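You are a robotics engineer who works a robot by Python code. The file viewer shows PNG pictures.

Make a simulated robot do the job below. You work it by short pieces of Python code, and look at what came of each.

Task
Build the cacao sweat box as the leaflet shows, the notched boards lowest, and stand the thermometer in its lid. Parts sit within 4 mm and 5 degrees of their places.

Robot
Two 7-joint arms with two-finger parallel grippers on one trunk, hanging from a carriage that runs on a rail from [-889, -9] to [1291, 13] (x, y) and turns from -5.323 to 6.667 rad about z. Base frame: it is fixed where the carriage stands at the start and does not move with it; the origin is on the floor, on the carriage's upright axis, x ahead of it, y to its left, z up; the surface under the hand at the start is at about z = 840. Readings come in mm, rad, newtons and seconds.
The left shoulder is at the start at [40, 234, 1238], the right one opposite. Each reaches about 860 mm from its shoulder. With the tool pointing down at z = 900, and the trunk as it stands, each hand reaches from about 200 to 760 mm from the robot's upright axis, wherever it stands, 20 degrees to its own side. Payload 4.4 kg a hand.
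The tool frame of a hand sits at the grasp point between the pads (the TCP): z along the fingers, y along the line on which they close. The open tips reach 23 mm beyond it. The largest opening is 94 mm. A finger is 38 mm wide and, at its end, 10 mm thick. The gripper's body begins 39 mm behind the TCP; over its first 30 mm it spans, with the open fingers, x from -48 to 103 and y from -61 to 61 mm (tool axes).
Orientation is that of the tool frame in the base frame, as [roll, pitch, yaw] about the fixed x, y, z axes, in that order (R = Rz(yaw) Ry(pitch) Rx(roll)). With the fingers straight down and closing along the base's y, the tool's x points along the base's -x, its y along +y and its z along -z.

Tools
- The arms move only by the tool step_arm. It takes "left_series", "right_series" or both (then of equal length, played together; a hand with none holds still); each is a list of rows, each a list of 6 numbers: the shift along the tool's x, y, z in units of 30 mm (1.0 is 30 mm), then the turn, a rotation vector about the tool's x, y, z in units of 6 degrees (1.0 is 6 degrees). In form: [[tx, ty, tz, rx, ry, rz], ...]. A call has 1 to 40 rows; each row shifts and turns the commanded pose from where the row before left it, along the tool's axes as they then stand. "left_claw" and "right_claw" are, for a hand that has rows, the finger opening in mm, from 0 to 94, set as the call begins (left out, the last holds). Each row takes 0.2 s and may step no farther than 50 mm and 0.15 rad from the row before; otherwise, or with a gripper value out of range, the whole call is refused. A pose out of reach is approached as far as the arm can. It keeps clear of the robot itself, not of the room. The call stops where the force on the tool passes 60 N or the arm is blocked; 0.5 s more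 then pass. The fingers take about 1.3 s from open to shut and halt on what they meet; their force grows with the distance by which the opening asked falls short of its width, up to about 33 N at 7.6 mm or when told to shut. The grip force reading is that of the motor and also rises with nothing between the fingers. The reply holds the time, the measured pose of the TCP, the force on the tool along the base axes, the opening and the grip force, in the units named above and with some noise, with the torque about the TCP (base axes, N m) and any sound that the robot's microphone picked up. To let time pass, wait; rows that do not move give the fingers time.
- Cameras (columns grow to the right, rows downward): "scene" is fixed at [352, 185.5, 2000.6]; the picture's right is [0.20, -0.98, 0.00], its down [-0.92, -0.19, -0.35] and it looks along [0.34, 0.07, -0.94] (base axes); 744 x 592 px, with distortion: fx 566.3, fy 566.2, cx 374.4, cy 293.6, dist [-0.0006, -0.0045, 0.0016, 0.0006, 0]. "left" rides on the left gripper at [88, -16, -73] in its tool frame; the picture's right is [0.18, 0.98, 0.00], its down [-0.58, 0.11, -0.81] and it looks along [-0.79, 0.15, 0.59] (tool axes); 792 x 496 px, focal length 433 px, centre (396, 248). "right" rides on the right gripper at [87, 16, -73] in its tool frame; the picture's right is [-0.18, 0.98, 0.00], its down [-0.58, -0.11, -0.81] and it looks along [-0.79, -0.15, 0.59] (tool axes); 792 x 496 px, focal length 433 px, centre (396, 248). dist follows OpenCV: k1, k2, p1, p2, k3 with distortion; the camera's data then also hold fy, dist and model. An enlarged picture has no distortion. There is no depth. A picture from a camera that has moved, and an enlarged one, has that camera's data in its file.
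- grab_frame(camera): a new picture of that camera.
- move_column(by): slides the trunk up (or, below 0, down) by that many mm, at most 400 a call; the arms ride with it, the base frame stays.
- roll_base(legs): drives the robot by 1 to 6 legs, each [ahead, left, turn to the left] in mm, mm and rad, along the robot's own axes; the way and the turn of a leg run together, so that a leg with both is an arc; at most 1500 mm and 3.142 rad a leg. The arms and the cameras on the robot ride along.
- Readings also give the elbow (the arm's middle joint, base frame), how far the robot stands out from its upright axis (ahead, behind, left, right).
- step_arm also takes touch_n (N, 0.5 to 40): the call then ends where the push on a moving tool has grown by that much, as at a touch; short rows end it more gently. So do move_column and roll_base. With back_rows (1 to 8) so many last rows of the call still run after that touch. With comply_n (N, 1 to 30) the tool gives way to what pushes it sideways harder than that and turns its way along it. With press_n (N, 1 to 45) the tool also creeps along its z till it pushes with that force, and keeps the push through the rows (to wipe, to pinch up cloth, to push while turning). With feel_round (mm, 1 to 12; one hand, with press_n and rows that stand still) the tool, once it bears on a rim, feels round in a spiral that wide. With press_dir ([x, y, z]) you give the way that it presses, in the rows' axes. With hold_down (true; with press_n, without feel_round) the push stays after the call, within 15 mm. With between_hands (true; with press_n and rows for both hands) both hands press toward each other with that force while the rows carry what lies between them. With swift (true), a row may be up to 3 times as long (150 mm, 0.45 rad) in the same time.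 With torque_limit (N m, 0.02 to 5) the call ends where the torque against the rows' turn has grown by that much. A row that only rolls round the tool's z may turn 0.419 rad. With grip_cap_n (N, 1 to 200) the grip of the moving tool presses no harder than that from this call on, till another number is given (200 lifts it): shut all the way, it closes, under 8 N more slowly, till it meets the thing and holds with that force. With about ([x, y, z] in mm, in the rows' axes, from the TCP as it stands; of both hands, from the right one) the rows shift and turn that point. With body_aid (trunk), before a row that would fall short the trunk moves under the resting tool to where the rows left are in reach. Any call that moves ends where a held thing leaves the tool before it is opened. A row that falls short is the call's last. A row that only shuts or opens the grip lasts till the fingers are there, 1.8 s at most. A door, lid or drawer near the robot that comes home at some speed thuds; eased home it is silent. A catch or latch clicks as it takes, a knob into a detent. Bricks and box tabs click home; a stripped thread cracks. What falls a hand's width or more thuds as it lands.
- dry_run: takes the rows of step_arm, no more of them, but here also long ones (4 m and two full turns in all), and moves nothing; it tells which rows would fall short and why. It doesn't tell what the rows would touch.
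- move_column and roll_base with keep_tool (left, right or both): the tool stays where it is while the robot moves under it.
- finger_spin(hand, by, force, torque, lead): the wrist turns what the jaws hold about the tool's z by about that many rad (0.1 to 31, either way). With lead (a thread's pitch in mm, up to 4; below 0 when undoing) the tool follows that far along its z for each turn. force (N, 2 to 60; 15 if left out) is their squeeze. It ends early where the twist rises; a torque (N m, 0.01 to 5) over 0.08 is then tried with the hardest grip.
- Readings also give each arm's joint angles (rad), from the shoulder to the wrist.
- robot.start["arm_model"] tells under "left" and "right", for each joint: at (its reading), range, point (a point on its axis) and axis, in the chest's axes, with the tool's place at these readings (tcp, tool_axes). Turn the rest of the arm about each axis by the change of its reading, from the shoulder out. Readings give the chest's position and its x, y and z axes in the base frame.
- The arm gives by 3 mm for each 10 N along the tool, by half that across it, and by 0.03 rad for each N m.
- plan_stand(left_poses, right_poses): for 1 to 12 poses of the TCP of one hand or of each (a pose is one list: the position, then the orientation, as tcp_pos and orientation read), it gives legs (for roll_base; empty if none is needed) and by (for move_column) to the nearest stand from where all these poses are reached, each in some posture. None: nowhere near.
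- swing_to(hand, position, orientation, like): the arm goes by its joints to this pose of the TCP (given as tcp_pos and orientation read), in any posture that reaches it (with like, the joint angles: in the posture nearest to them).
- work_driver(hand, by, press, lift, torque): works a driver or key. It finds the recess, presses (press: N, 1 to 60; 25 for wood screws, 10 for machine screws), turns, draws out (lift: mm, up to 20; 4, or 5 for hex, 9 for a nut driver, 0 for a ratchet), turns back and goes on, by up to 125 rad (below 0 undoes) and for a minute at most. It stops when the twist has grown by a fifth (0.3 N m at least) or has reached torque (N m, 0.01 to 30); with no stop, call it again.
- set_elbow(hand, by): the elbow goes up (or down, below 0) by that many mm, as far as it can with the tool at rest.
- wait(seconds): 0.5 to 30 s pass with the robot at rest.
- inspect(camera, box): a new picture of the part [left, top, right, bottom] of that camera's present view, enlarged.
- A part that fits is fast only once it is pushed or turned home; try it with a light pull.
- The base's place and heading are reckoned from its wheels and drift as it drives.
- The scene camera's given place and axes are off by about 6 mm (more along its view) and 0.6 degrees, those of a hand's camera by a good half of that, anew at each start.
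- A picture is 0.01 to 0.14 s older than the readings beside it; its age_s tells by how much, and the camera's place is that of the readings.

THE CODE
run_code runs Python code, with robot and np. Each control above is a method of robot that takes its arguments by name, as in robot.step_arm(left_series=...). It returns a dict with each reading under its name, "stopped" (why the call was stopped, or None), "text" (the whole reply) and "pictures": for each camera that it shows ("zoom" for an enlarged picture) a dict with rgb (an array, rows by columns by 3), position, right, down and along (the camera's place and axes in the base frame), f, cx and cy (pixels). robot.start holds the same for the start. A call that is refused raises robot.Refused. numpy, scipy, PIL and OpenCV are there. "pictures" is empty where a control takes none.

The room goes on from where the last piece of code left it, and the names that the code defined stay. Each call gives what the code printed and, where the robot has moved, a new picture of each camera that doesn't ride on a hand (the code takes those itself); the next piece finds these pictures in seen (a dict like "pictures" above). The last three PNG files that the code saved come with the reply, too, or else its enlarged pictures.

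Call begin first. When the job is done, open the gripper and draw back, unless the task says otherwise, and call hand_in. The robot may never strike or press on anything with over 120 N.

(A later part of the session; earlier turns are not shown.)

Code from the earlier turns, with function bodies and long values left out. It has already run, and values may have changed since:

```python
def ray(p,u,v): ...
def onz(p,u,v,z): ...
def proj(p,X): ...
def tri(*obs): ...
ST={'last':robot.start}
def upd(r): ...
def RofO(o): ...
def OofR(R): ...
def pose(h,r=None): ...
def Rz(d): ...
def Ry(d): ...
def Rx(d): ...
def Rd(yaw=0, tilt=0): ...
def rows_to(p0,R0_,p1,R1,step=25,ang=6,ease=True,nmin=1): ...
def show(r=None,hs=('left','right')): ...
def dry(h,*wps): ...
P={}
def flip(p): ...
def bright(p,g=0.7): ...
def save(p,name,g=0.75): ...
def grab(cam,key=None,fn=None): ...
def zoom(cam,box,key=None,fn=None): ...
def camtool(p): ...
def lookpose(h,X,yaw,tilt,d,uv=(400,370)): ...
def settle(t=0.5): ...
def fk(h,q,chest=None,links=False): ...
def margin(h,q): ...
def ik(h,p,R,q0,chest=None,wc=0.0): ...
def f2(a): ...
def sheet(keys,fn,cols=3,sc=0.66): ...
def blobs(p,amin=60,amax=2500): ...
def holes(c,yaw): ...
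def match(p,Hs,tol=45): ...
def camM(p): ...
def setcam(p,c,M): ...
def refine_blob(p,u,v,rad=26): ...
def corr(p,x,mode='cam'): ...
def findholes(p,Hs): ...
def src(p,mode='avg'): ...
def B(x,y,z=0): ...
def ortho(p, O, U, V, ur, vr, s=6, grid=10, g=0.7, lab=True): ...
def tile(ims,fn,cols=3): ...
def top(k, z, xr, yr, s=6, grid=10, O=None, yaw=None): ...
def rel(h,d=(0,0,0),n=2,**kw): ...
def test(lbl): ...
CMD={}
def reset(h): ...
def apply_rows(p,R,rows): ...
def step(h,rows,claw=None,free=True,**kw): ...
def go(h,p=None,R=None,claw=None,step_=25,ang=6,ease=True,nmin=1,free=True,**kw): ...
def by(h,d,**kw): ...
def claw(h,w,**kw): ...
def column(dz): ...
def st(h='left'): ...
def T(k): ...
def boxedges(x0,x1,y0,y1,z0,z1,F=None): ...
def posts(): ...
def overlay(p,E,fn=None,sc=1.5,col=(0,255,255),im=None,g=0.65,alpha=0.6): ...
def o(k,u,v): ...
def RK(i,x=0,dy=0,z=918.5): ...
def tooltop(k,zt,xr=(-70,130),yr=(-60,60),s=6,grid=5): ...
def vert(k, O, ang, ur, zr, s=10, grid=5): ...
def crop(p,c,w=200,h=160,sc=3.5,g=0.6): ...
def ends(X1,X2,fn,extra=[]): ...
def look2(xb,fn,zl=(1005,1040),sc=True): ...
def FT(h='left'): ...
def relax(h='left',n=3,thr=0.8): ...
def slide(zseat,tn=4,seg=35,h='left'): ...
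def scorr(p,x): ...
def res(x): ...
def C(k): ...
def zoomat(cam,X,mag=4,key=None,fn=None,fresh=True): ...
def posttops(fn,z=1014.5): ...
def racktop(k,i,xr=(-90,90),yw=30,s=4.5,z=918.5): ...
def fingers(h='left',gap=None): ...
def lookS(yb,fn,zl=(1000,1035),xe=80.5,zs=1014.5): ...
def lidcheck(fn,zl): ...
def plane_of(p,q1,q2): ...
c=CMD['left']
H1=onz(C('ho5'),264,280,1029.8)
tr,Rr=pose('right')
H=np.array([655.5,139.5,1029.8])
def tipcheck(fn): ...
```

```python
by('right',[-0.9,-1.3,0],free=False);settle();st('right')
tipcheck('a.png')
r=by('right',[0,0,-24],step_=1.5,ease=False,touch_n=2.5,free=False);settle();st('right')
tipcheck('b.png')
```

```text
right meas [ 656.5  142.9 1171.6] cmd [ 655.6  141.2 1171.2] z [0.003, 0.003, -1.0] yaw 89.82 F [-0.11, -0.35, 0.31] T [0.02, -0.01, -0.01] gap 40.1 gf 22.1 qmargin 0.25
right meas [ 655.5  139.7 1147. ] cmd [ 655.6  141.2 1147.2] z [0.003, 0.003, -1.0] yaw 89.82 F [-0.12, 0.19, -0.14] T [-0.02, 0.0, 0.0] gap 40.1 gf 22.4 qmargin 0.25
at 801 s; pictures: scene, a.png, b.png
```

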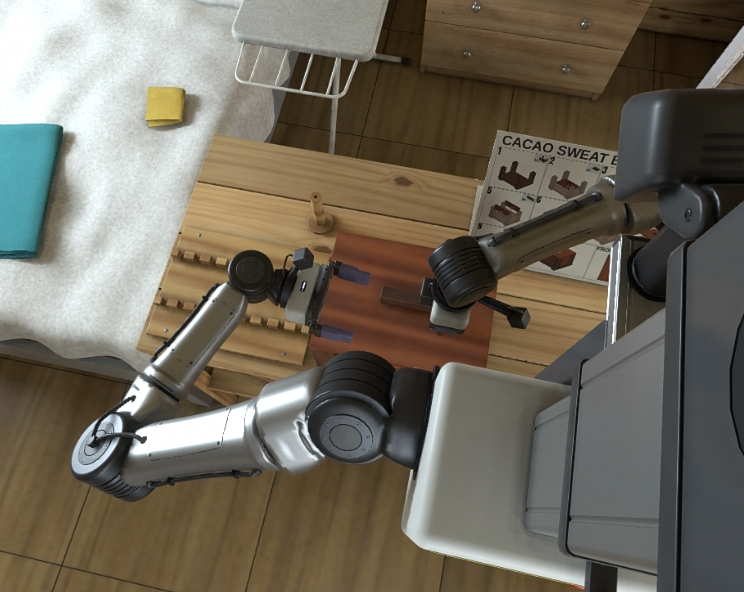

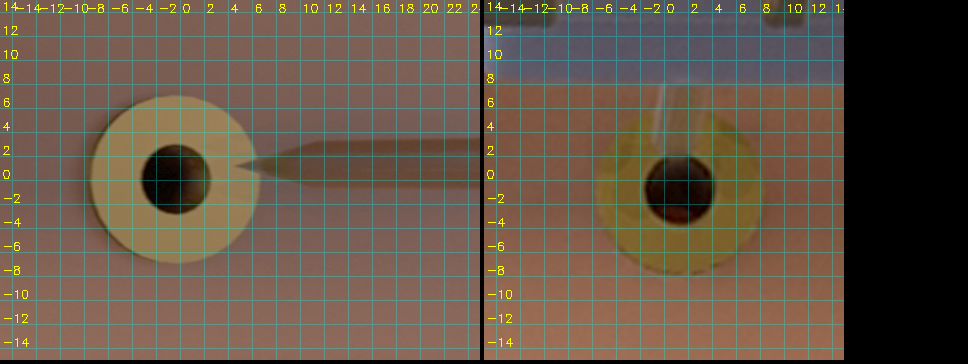

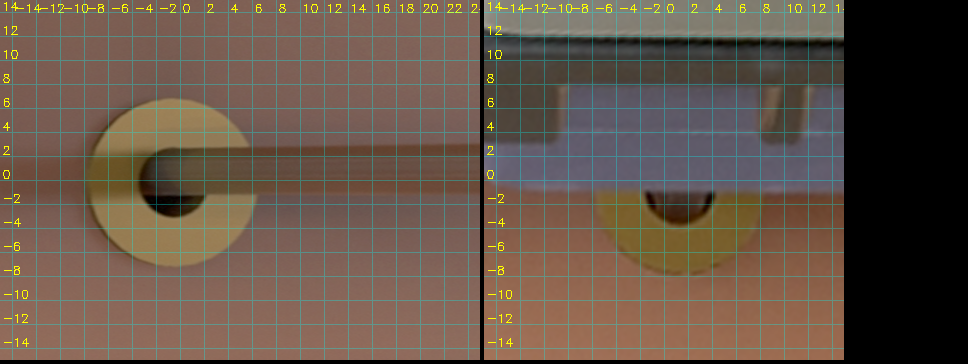

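```python
by('right',[-0.7,0,0],free=False)
c=CMD['right']['p'].copy();Hc=np.array([c[0]+0.3,c[1]-1.5,c[2]])
p1=Hc+Rz(-60)@(c-Hc)
print(dry('right',(p1,Rd(30)),([p1[0],p1[1],1055],Rd(30))))
r=go('right',p1,Rd(30),ang=4,touch_n=3,free=False);settle();st('right')
tipcheck('a.png')
relax('right')
c=CMD['right']['p'].copy()
r=go('right',[c[0],c[1],1110],step_=3,ease=False,touch_n=3,free=False);settle();st('right')
tipcheck('b.png');grab('left',None,'c.png')
```

```text
every row is in reach
right meas [ 654.9  140.2 1147.6] cmd [ 656.3  140.7 1147.2] z [0.001, -0.001, -1.0] yaw 30.29 F [0.14, -0.15, -0.24] T [0.01, 0.0, 0.01] gap 40.1 gf 22.2 qmargin 0.25
right meas [ 656.9  139.2 1109.8] cmd [ 656.3  140.7 1110. ] z [0.001, -0.001, -1.0] yaw 30.29 F [0.11, 0.05, 0.1] T [-0.02, -0.01, -0.03] gap 40.1 gf 22.0 qmargin 0.25
at 810 s; pictures: scene, a.png, b.png, c.png
```

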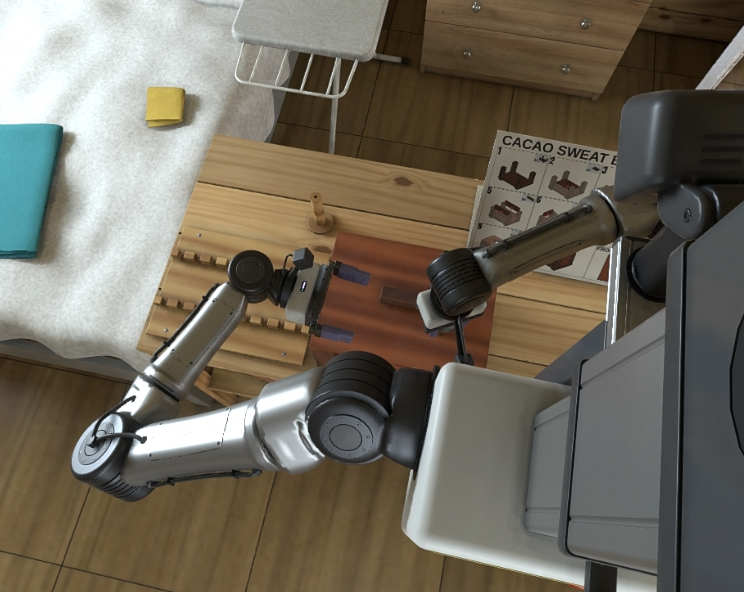

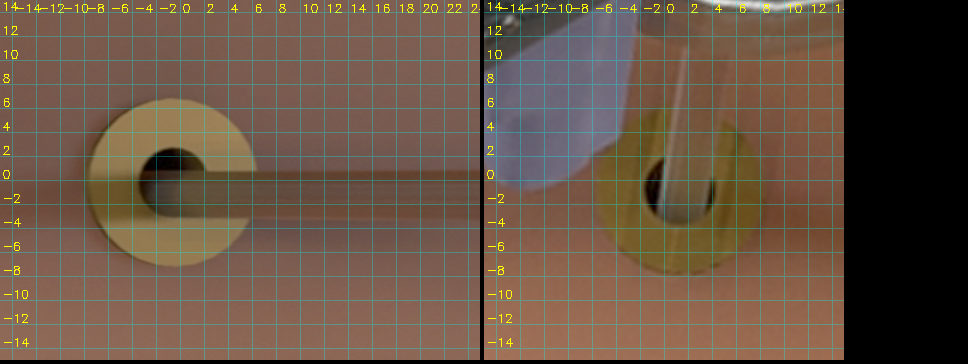

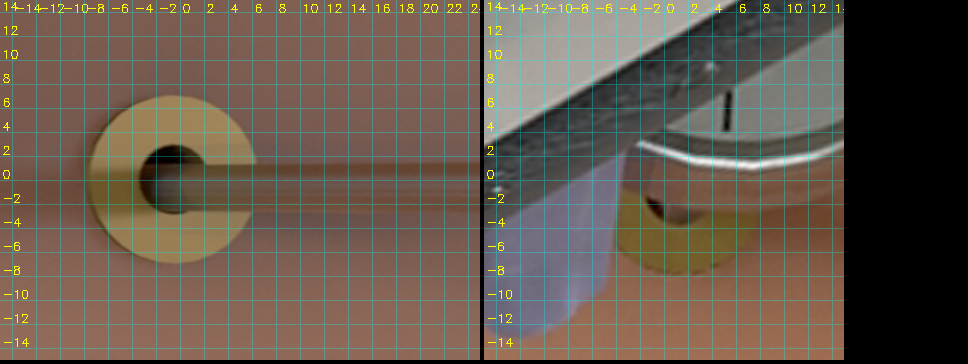

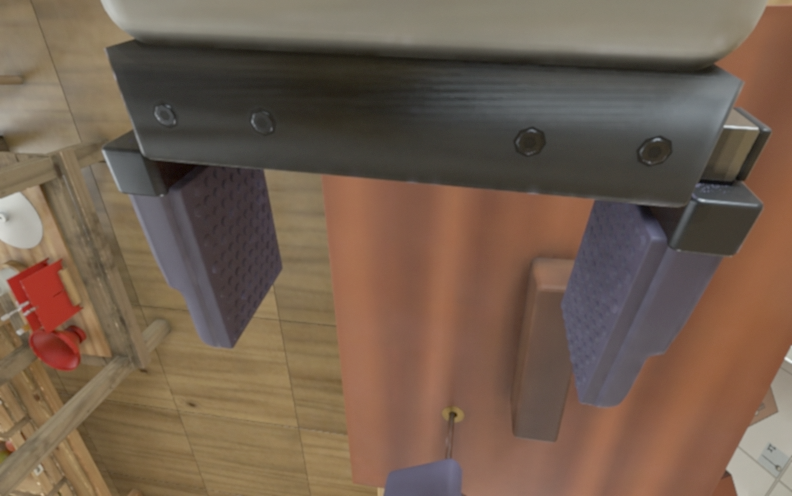

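```python
by('right',[0.3,0.5,0],free=False)
c=CMD['right']['p'].copy()
r=go('right',[c[0],c[1],1072],step_=3,ease=False,touch_n=3,free=False);settle();st('right')
if not r['stopped']:
    relax('right');c=CMD['right']['p'].copy()
    r=go('right',[c[0],c[1],1055],step_=1,ease=False,touch_n=2.5,free=False);settle();st('right')
zoomat('left',H+[0,0,15],3.5,None,'a.png');grab('right',None,'b.png')
```

```text
right meas [ 655.8  140.1 1073.2] cmd [ 656.6  141.2 1072. ] z [0.003, -0.0, -1.0] yaw 30.29 F [1.45, 0.07, -0.01] T [0.05, -0.06, 0.07] gap 40.1 gf 22.2 qmargin 0.24
  relax [0.58, 0.0, 0.0] 0.08 -> [0.2, -0.39, 0.25] [-0.01, 0.01, 0.01]
STOP: stopped in row 17 (right hand): the force on the tool changed by as much as was asked; the commanded pose now lies on the row's line, as far along as the tool got
right meas [ 656.4  142.2 1056.2] cmd [ 656.4  142.2 1056.2] z [0.002, -0.003, -1.0] yaw 30.29 F [0.42, -2.82, 0.67] T [-0.07, 0.01, 0.0] gap 40.1 gf 22.7 qmargin 0.24
at 819 s; pictures: scene, a.png, b.png
```

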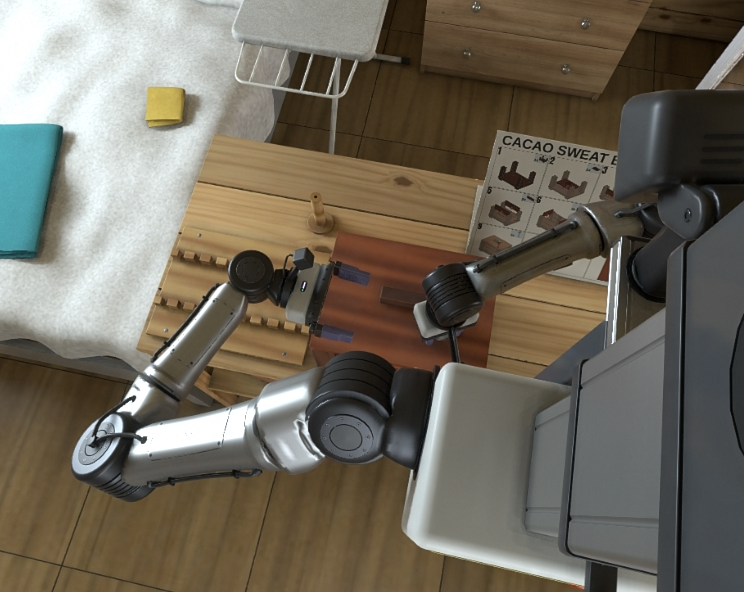

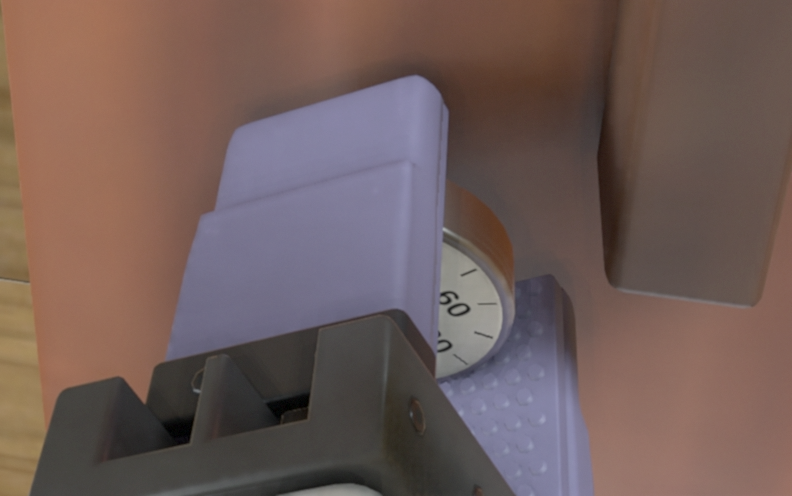

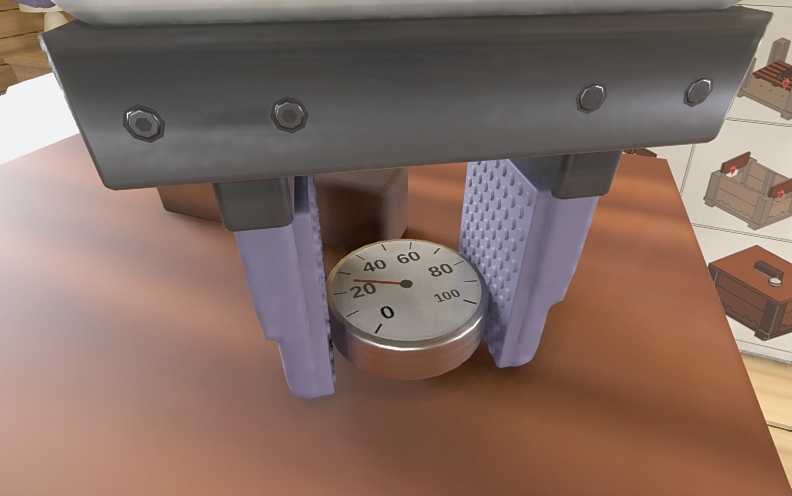

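```python
relax('right')
r=by('right',[0,0,-2.5],step_=0.5,ease=False,touch_n=2,free=False);settle();st('right')
grab('right','pre')
claw('right',60);st('right')
grab('right','post');sheet(['pre','post'],'a.png',2,0.9)
by('right',[0,0,25],step_=5);by('right',[0,0,70],step_=15);settle();st('right')
zoomat('left',H+[0,0,12],4,None,'b.png')
```

```text
relax [0.0, -1.13, 0.0] 0 -> [0.29, 0.32, 0.13] [-0.04, 0.0, -0.01]
STOP: stopped in row 2 (right hand): the force on the tool changed by as much as was asked; the commanded pose now lies on the row's line, as far along as the tool got
right meas [ 657.8  140.6 1057.6] cmd [ 657.8  140.6 1057.6] z [0.001, -0.001, -1.0] yaw 30.29 F [0.27, 0.12, 0.17] T [-0.03, 0.03, -0.01] gap 40.1 gf 22.4 qmargin 0.24
right meas [ 657.8  140.6 1057.5] cmd [ 657.8  140.6 1057.6] z [0.001, -0.001, -1.0] yaw 30.29 F [0.27, 0.32, -0.35] T [0.03, 0.02, -0.03] gap 60.3 gf 0.1 qmargin 0.24
right meas [ 658.2  140.1 1151.7] cmd [ 657.8  140.6 1151.9] z [0.001, -0.001, -1.0] yaw 30.29 F [0.11, 0.01, 0.17] T [0.01, 0.04, 0.0] gap 60.3 gf 0.1 qmargin 0.26
at 827 s; pictures: scene, a.png, b.png
```

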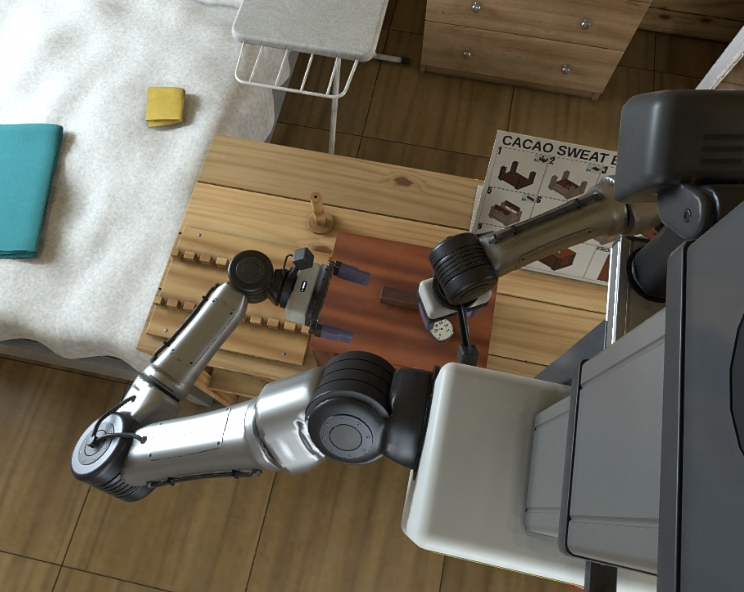

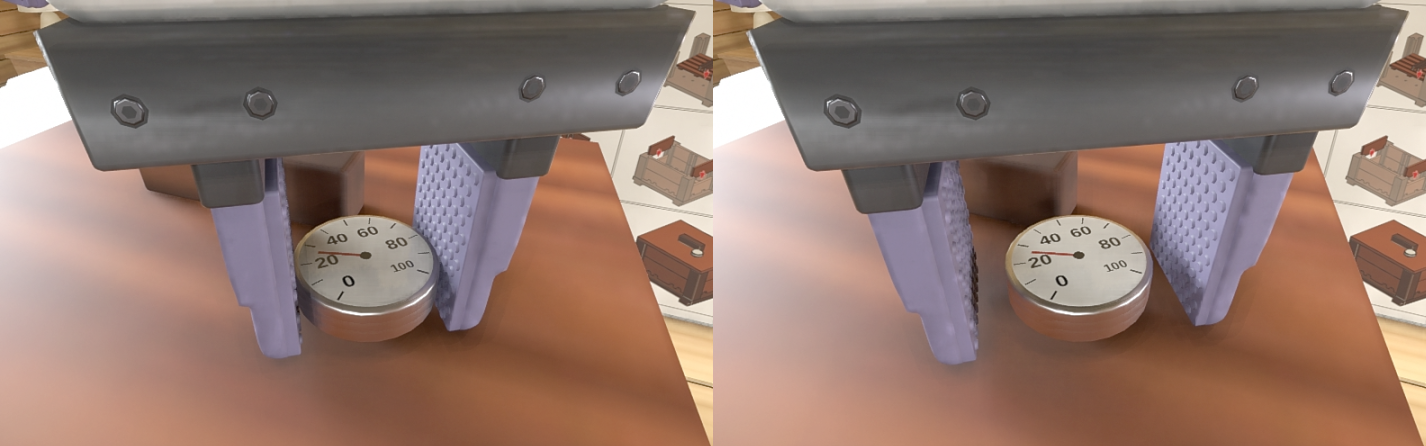

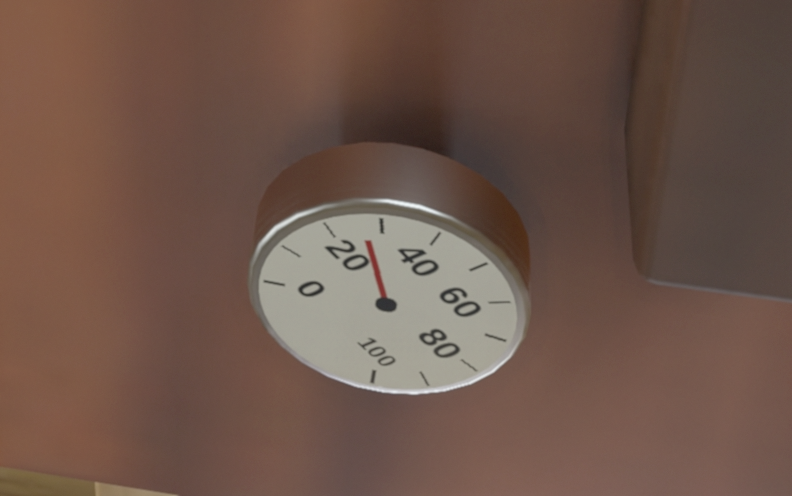

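```python
go('right',[680,-20,1170],Rd(70,-10),claw=94)
c=CMD['left'];go('left',c['p']+[40,170,60],Rd(75,60),step_=20)
print(dry('right',([680,-150,1050],Rd(90,-42))))
go('right',[680,-150,1150],Rd(90,-30));go('right',[680,-150,1050],Rd(90,-42));settle();st('right');st()
grab('right','fin0','a.png');zoomat('right',H+[0,0,12],6,'fin1','b.png',fresh=False)
zoomat('scene',B(0,0,120),3,'fin2','c.png')
```

```text
right hand would fall short: row 1, 2, 3 (row 1: joint 4 at its end (1 is at the shoulder); short by 48.0 mm and 0.175 rad; another posture of the arm reaches the last pose; with body_aid the robot looks for a place from which the rows are in reach)
OFF by [ -1.3 121.1  17.4] [6.33, 19.03, 18.27] ['right hand out of reach, approached as far as the arm can: row 2 (row 2: joint 4 at its end (1 is at the shoulder); short by 13.0 mm and 0.052 rad)']
OFF by [  1.2 121.2 116. ] [8.09, 30.37, 17.6] ['right hand out of reach, approached as far as the arm can: row 1 (row 1: joint 4 at its end (1 is at the shoulder); short by 6.0 mm and 0.017 rad)']
right meas [ 681.3  -28.7 1166.2] cmd [ 681.2  -28.8 1166. ] z [0.054, 0.187, -0.981] yaw 70.86 F [-0.16, -0.19, 0.17] T [-0.01, -0.04, 0.01] gap 94.1 gf 0.0 qmargin 0.01
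left meas [ 677.9  472.8 1185.7] cmd [ 679.3  473.  1185. ] z [-0.22, -0.838, -0.5] yaw 75.17 F [0.06, 0.07, 0.15] T [0.03, 0.0, -0.03] gap 93.8 gf 0.2 qmargin 0.21
at 834 s; pictures: scene, a.png, b.png, c.png
```

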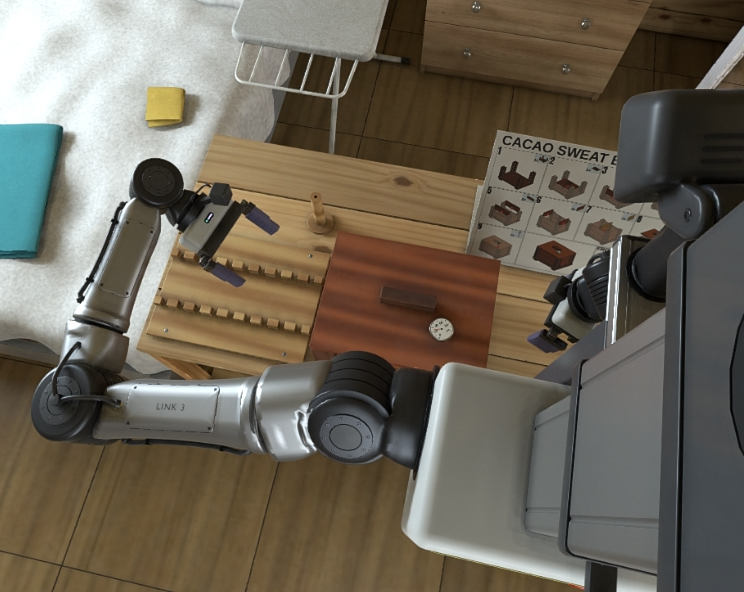

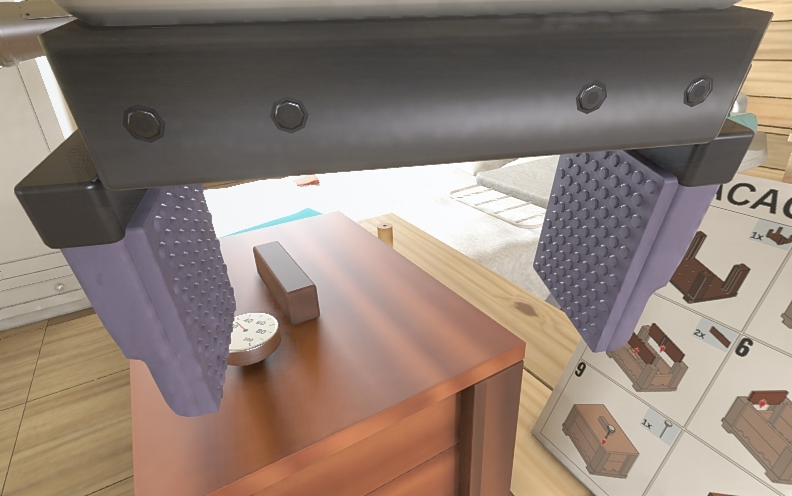

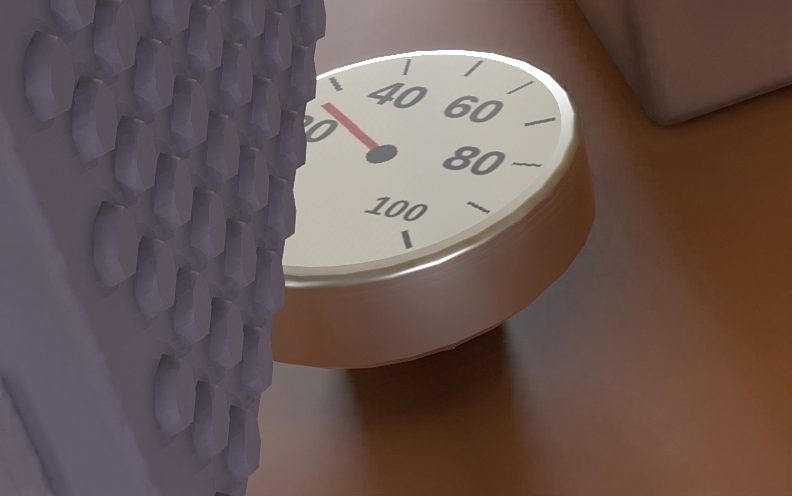

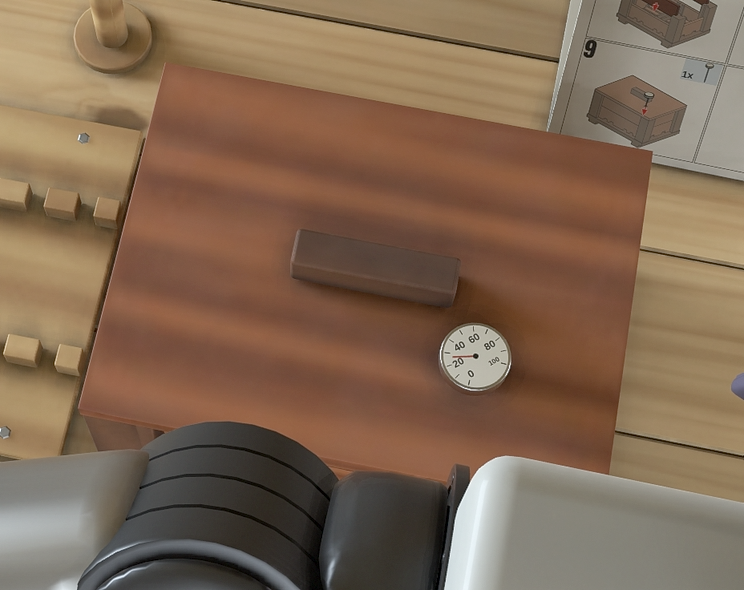

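```python
r=upd(robot.roll_base(legs=[[-170,0,0]]));reset('left');reset('right');print(r['stopped'],r['robot x, y, heading'])
w=[([640,-70,1166],Rd(85,-15)),([690,-150,1120],Rd(90,-32)),([690,-150,1050],Rd(90,-42))]
t=dry('right',*w);print(t)
if t.startswith('every'):
    for p,R in w:go('right',p,R)
    settle();st('right')
    grab('right','fin0','a.png');zoomat('right',H+[0,0,12],6,'fin1','b.png',fresh=False)
zoomat('scene',B(0,0,90),3,'fin2','c.png')
```

```text
None [240.9, 8.2, -0.002]
every row is in reach
right meas [ 689.1 -148.7 1050.7] cmd [ 689.8 -149.7 1050.3] z [-0.001, 0.665, -0.747] yaw 90.18 F [0.31, 0.19, 0.38] T [0.01, 0.0, 0.0] gap 94.1 gf 0.1 qmargin 0.54
at 842 s; pictures: scene, a.png, b.png, c.png
```

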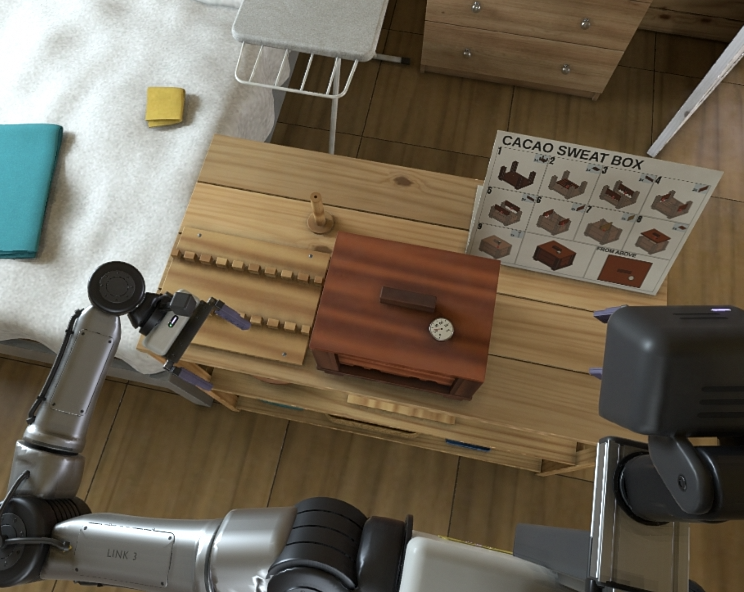

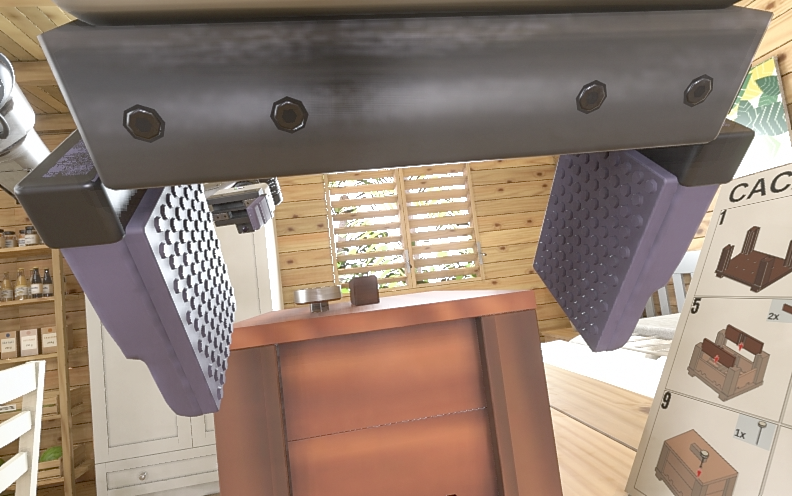

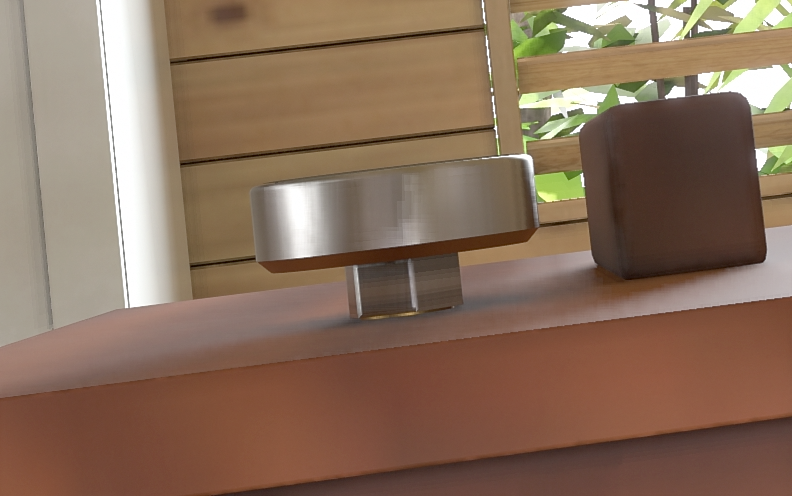

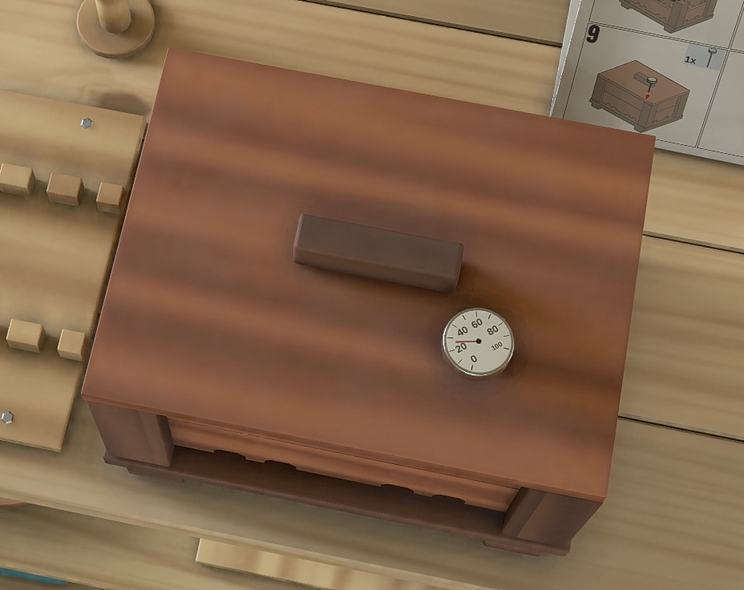

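```python
go('right',[620,-230,1200],Rd(70,-10));settle(2);st('right');st()
z=zoom('scene',[290,175,414,274])
tile([bright(P['s_therm']),bright(z)],'a.png',2)
```

```text
right meas [ 619.2 -229.3 1198. ] cmd [ 619.8 -229.9 1199.5] z [0.053, 0.168, -0.984] yaw 70.13 F [-0.13, -0.04, -0.06] T [-0.04, 0.0, 0.02] gap 94.1 gf 0.1 qmargin 0.17
left meas [ 509.9  470.1 1184.7] cmd [ 510.2  470.  1184.5] z [-0.224, -0.837, -0.5] yaw 74.90 F [-0.14, -0.03, -0.24] T [-0.02, 0.0, 0.01] gap 93.8 gf 0.1 qmargin 0.21
at 847 s; pictures: scene, a.png
```

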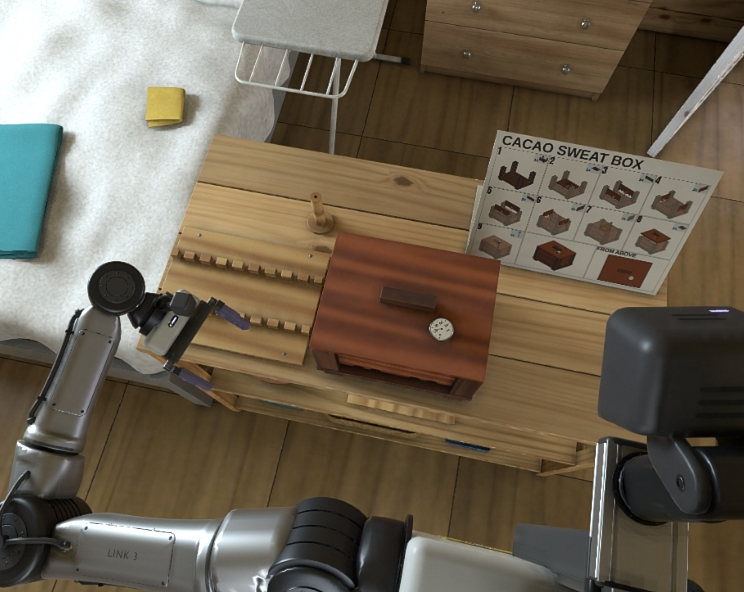

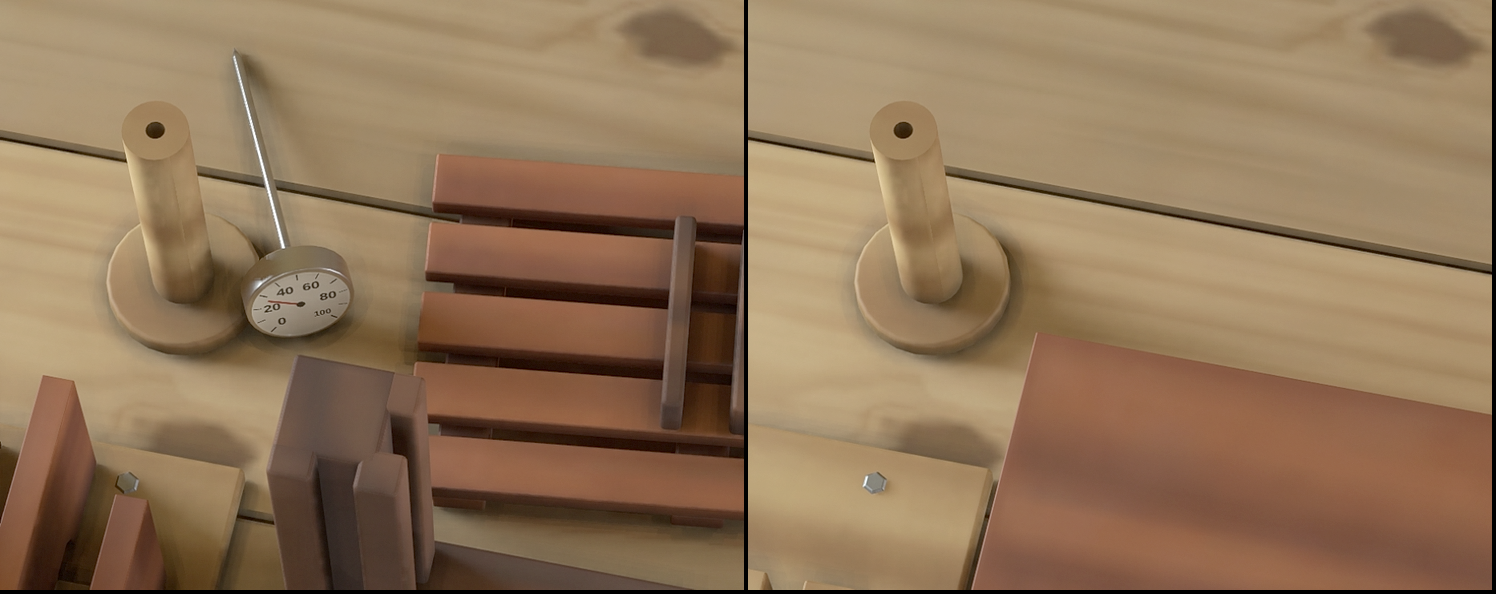

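Request:
hand_in()

```text
Handed in.
```

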